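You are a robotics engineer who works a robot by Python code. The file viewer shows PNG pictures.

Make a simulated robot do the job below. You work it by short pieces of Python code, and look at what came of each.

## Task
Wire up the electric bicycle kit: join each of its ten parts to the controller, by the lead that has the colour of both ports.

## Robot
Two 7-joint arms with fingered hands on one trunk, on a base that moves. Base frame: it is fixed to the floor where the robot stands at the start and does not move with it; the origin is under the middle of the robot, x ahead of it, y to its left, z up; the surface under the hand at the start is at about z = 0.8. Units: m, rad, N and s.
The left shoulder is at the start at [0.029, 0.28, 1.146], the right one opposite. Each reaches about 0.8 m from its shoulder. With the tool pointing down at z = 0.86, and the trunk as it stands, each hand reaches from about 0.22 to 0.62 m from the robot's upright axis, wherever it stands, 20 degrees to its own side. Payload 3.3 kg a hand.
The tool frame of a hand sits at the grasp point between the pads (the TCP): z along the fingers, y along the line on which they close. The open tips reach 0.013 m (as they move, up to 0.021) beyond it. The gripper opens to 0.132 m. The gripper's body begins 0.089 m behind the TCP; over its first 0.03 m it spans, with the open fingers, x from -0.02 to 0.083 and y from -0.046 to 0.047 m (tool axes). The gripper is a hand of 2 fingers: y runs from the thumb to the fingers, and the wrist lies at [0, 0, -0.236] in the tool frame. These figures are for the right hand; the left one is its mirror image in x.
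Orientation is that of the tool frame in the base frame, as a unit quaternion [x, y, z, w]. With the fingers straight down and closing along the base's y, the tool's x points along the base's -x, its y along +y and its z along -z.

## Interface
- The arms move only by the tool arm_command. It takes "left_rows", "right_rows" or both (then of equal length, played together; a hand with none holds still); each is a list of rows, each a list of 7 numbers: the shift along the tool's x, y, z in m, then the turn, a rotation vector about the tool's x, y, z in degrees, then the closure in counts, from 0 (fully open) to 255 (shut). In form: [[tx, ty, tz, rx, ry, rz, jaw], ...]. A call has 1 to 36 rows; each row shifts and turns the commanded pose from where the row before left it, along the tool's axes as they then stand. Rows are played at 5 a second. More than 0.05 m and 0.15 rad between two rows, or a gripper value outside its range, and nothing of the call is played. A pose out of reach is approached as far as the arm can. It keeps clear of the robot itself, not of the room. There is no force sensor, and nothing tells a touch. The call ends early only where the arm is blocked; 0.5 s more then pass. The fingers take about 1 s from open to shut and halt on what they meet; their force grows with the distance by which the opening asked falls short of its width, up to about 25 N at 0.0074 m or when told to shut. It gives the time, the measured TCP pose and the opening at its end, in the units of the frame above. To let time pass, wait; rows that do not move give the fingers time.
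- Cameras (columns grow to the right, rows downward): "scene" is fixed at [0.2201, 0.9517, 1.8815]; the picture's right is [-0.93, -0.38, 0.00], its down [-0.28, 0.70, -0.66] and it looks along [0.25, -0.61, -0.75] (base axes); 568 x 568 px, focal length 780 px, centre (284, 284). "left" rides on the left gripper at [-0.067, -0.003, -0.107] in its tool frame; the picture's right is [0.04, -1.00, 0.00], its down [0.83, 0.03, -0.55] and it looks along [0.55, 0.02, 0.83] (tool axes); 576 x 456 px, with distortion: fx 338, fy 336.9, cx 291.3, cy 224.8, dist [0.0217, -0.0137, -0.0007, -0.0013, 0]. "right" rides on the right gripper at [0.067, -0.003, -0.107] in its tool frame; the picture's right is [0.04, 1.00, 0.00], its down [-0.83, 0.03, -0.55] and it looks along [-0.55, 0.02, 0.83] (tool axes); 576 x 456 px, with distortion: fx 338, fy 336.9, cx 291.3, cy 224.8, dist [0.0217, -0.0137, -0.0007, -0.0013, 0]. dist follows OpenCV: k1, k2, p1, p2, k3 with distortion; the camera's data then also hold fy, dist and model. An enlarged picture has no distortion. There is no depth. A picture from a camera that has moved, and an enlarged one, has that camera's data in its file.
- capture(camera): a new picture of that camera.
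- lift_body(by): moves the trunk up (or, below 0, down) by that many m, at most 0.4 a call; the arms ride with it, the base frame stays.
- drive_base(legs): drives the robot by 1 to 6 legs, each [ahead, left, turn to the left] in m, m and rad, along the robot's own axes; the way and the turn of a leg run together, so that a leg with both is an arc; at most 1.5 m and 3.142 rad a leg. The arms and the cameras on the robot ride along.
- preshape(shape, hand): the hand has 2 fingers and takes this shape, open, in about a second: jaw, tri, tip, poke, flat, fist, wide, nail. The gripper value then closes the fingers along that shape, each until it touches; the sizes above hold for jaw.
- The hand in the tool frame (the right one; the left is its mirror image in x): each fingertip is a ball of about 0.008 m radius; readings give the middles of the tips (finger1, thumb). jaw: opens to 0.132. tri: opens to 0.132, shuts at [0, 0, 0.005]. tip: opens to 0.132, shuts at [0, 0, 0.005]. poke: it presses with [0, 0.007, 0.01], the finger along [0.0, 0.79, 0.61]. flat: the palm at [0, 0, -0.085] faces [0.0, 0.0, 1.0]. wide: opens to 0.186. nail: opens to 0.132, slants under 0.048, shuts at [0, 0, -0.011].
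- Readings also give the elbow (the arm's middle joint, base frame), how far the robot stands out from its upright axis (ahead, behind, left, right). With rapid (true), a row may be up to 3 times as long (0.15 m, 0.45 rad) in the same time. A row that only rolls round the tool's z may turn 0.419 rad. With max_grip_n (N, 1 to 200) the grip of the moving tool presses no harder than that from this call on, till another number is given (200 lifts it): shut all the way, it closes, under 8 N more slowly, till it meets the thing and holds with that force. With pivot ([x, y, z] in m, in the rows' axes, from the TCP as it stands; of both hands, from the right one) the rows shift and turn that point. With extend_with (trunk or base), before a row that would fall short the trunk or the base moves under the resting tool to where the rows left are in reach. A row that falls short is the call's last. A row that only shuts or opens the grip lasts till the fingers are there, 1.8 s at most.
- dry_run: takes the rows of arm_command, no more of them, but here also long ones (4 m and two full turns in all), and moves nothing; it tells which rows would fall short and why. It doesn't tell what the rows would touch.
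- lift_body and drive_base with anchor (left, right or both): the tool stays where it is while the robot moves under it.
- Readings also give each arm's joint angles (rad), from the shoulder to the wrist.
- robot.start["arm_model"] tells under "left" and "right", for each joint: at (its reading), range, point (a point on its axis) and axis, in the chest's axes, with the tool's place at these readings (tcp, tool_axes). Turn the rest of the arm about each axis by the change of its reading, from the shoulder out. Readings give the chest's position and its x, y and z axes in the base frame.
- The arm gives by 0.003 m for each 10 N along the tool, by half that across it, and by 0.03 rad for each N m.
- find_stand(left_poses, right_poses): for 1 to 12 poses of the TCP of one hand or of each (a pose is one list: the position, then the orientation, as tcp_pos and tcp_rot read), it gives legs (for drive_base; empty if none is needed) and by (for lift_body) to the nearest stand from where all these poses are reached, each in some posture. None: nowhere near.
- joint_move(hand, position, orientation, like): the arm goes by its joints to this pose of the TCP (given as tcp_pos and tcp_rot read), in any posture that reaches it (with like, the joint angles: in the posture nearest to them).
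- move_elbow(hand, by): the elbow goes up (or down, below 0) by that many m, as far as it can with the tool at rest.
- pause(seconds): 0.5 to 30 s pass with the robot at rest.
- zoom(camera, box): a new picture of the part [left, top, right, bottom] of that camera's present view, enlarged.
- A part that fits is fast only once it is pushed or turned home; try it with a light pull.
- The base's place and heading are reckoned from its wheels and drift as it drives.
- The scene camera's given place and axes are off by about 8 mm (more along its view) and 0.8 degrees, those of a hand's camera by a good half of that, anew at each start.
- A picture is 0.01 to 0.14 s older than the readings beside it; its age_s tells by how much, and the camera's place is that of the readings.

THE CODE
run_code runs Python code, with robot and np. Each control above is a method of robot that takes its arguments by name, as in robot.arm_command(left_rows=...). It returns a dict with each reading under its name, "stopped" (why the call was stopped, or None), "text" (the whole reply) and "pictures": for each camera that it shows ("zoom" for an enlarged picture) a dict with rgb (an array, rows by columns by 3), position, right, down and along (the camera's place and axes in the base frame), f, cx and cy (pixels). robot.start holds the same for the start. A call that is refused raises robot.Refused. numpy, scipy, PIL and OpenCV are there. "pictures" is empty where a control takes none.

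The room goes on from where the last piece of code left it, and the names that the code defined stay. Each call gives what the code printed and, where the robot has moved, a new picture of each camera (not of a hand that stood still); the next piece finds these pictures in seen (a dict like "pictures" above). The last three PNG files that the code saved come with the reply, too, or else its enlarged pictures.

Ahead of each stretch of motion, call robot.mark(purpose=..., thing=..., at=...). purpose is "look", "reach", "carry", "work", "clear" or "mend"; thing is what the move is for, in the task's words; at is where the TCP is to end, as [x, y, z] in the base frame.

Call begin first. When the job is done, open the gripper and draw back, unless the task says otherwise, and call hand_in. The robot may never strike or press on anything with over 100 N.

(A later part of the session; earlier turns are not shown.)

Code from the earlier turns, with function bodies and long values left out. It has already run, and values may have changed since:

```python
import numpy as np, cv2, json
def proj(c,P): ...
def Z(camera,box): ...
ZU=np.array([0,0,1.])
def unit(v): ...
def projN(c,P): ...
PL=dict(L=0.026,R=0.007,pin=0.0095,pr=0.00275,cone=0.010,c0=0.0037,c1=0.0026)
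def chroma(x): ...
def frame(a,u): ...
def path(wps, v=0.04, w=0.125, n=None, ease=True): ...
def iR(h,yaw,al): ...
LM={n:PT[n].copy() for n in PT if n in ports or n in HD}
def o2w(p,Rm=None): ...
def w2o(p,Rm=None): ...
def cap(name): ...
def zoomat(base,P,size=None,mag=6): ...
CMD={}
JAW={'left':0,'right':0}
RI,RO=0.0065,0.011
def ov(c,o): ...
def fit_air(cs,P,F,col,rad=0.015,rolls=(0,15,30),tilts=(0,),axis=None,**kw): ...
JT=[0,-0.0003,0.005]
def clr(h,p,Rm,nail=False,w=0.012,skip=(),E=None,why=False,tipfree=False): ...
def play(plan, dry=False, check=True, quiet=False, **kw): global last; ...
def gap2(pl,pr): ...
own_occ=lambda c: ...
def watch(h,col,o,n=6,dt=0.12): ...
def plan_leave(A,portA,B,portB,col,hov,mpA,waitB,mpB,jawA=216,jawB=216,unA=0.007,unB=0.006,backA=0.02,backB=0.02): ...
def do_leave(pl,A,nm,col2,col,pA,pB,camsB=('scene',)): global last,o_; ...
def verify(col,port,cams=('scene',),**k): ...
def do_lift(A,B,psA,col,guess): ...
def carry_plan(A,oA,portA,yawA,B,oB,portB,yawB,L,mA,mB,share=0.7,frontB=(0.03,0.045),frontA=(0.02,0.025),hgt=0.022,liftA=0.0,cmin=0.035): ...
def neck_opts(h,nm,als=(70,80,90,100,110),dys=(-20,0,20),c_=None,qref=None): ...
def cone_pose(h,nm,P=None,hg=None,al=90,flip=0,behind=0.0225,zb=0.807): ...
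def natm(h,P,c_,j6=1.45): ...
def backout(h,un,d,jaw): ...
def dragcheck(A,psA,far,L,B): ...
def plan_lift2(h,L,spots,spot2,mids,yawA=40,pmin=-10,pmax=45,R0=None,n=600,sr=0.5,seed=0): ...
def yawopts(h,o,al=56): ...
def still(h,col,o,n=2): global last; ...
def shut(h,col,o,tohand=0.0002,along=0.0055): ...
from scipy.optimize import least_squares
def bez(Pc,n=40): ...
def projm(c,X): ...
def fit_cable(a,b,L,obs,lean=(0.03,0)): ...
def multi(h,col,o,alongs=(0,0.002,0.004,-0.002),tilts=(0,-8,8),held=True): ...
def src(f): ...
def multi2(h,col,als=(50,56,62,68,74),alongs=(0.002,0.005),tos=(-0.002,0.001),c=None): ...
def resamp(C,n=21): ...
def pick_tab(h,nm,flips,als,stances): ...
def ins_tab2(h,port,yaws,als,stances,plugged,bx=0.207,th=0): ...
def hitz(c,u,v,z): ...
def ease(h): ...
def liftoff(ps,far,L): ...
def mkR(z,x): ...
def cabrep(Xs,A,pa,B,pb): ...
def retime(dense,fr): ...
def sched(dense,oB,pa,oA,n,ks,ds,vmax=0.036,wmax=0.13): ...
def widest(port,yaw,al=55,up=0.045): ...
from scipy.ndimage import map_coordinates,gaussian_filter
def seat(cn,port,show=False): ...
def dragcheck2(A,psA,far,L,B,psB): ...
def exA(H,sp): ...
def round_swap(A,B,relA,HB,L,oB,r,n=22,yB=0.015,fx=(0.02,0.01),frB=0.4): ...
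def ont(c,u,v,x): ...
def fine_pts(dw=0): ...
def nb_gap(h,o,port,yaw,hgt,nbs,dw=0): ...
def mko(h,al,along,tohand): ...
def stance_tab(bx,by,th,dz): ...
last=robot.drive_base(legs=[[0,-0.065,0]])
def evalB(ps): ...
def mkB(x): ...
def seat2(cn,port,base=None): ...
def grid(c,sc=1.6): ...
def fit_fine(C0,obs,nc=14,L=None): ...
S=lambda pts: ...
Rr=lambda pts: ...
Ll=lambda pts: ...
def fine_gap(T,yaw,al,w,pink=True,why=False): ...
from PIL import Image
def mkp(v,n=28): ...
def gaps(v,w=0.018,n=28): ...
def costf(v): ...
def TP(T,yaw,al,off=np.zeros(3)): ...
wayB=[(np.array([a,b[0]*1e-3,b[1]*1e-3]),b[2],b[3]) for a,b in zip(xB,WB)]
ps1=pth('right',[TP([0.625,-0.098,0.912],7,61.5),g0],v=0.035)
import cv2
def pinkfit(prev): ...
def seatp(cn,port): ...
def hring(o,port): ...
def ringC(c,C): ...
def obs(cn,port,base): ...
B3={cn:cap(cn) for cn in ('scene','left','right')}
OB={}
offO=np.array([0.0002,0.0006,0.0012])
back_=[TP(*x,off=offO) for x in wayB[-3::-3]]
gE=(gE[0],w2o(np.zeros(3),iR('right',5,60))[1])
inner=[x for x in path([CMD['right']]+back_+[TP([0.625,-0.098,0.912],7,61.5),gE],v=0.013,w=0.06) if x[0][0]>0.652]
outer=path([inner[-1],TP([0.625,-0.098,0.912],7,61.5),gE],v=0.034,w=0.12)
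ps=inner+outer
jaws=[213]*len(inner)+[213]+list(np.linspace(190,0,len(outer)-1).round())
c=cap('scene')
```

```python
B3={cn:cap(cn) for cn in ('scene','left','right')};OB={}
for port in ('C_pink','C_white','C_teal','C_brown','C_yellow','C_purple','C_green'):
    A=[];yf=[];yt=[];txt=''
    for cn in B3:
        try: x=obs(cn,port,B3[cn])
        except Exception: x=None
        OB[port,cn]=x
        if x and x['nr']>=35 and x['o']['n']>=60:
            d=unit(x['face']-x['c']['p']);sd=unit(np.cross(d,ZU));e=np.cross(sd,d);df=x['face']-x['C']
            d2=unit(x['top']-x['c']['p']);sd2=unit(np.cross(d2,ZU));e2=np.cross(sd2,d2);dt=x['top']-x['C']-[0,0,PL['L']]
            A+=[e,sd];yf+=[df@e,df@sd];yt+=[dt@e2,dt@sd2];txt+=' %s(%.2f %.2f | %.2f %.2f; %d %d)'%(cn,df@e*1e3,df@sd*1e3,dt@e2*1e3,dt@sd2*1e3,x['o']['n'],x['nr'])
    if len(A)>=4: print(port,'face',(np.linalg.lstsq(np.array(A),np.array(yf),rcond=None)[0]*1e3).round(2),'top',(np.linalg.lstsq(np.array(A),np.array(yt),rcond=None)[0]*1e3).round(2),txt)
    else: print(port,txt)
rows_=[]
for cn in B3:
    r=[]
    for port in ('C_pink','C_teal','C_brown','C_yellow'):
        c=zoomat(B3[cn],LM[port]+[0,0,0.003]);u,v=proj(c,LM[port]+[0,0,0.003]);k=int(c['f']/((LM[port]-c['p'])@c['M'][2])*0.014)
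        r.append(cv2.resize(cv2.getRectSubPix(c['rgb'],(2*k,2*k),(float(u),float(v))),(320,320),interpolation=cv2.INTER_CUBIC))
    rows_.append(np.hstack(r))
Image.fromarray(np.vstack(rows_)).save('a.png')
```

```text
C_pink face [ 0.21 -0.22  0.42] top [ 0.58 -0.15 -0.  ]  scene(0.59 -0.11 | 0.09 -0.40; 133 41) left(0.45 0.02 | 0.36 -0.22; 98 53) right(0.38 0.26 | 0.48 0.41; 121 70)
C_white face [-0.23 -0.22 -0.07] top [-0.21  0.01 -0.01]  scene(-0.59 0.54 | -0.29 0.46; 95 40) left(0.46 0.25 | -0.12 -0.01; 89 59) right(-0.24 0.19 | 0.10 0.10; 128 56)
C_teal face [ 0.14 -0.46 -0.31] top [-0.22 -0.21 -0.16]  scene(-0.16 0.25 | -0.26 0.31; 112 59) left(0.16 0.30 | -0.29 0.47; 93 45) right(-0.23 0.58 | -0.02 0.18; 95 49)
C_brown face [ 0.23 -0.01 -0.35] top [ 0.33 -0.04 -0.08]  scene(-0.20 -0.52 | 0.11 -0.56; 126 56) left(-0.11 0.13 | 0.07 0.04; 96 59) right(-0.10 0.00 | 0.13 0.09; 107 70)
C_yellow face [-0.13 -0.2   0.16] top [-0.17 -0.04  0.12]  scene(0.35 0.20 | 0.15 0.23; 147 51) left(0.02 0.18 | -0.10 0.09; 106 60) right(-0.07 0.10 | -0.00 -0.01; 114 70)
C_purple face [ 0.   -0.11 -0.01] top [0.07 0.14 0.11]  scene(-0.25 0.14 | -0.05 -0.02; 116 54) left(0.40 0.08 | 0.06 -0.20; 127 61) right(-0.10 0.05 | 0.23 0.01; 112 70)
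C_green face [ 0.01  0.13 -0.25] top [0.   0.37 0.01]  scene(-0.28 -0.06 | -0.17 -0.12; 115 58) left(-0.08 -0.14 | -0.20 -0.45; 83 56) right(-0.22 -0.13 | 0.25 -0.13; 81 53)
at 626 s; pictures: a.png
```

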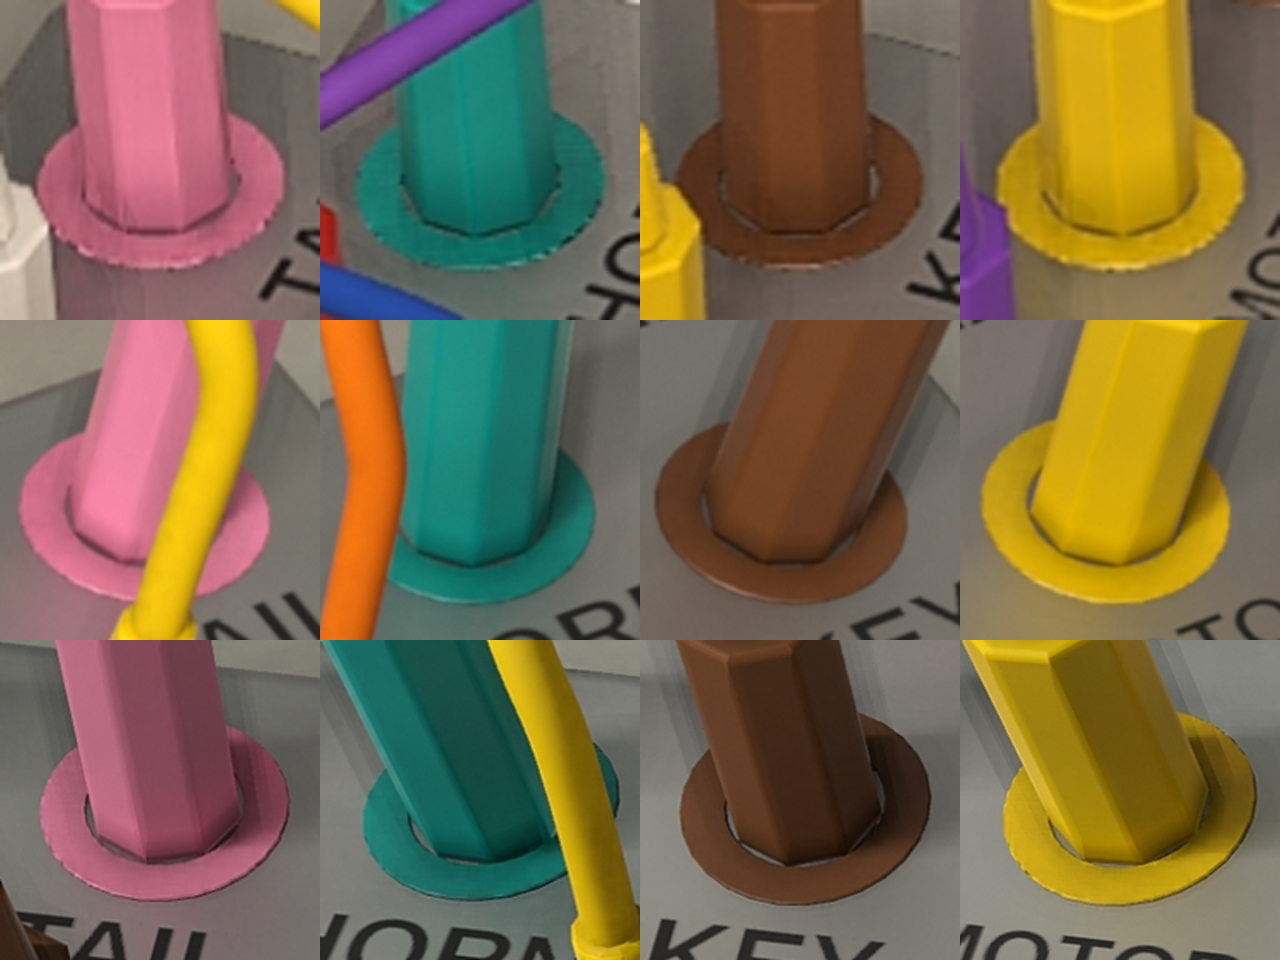

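```python
tiles=[]
for port in [p for p in sorted(LM) if p[:2]=='P_']+['C_blue','C_red','C_orange']:
    A=[];yt=[];txt=''
    for cn in B3:
        try: x=obs(cn,port,B3[cn])
        except Exception: x=None
        if x and x['nr']>=30 and x['o']['n']>=60:
            d=unit(x['face']-x['c']['p']);sd=unit(np.cross(d,ZU));e=np.cross(sd,d);df=x['face']-x['C']
            d2=unit(x['top']-x['c']['p']);sd2=unit(np.cross(d2,ZU));e2=np.cross(sd2,d2);dt=x['top']-x['C']-[0,0,PL['L']]
            A+=[e2,sd2];yt+=[dt@e2,dt@sd2];txt+=' %s(face %.2f top %.2f; %d %d)'%(cn,df@e*1e3,dt@e2*1e3,x['o']['n'],x['nr'])
    print(port,'top',(np.linalg.lstsq(np.array(A),np.array(yt),rcond=None)[0]*1e3).round(2) if len(A)>=4 else '',txt)
    if port[0]=='P':
        c=zoomat(B3['scene'],LM[port]+[0,0,0.01]);u,v=proj(c,LM[port]+[0,0,0.01]);k=int(c['f']/((LM[port]-c['p'])@c['M'][2])*0.024)
        tiles.append(cv2.resize(cv2.getRectSubPix(c['rgb'],(2*k,2*k),(float(u),float(v))),(280,280),interpolation=cv2.INTER_CUBIC))
Image.fromarray(np.vstack([np.hstack(tiles[:5]),np.hstack(tiles[5:])])).save('a.png')
print(last['left_width'],last['right_width'],JAW)
```

```text
P_blue top [ 0.33  0.01 -0.16]  scene(face -0.30 top -0.06; 138 67) left(face -0.42 top 0.23; 125 71)
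P_brown top [1.18 0.28 0.6 ]  scene(face 0.55 top 0.62; 115 50) left(face 0.69 top 0.77; 103 61) right(face 0.27 top 1.08; 123 70)
P_green top [ 1.85 -0.58  0.35]  scene(face 0.17 top 1.33; 133 64) right(face 0.27 top 0.98; 87 71)
P_orange top [-0.56  1.1   1.02]  scene(face 0.69 top 0.14; 162 60) right(face -0.40 top -0.12; 70 53)
P_pink top [1.22 0.23 0.33]  scene(face 0.69 top 0.46; 93 57) right(face 0.30 top 1.00; 102 69)
P_purple top   scene(face -0.54 top -0.09; 138 70)
P_red top   scene(face -0.29 top -0.02; 139 68)
P_teal top [ 1.09 -0.13  0.31]  scene(face 0.44 top 0.52; 143 44) right(face 0.20 top 0.98; 74 60)
P_white top [0.91 0.04 0.19]  scene(face 0.39 top 0.39; 140 53) left(face 0.37 top 0.73; 79 65)
P_yellow top [ 0.51 -0.09  0.44]  scene(face 0.64 top 0.69; 135 52) right(face 0.08 top 0.46; 109 71)
C_blue top [0.06 0.77 0.07]  scene(face -0.05 top -0.54; 123 64) left(face 0.12 top -0.03; 119 70) right(face 0.02 top 0.50; 117 70)
C_red top [1.01 0.9  0.24]  scene(face 0.04 top -0.22; 86 52) left(face 0.17 top 0.62; 101 62) right(face 0.36 top 1.08; 101 62)
C_orange top [-0.17 -0.   -0.04]  scene(face -0.29 top -0.20; 146 58) left(face 0.09 top -0.11; 119 63) right(face -0.05 top -0.01; 117 70)
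0.1323 0.1216 {'left': 0, 'right': 0}
at 626 s; pictures: a.png
```

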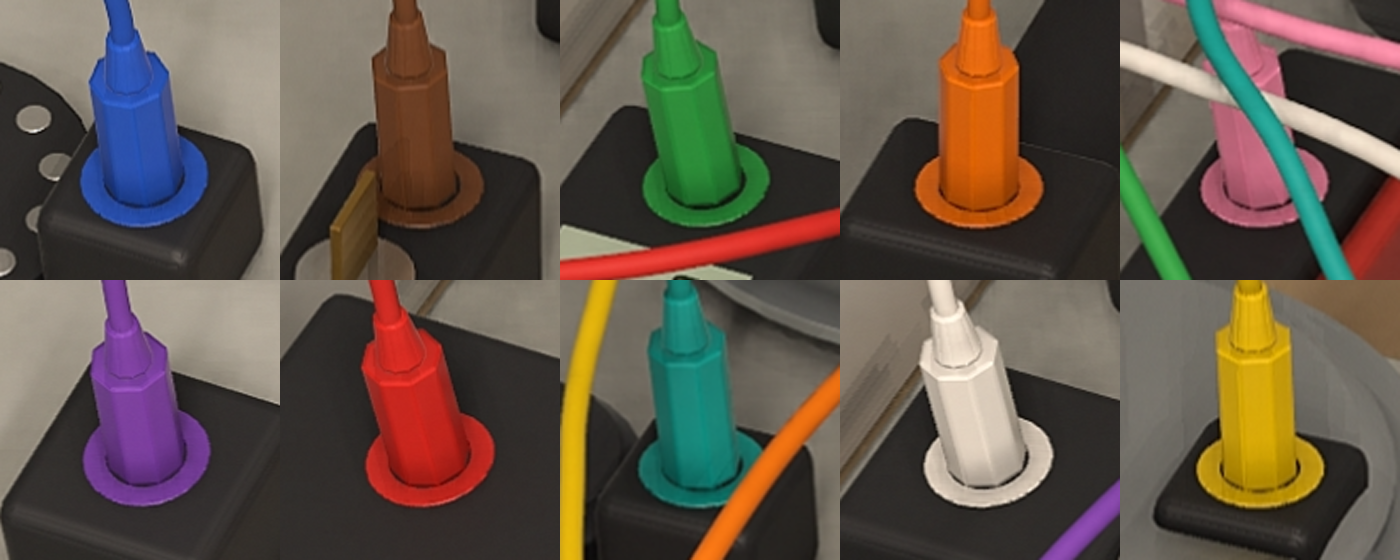

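Request:
hand_in()

```text
Handed in.
```

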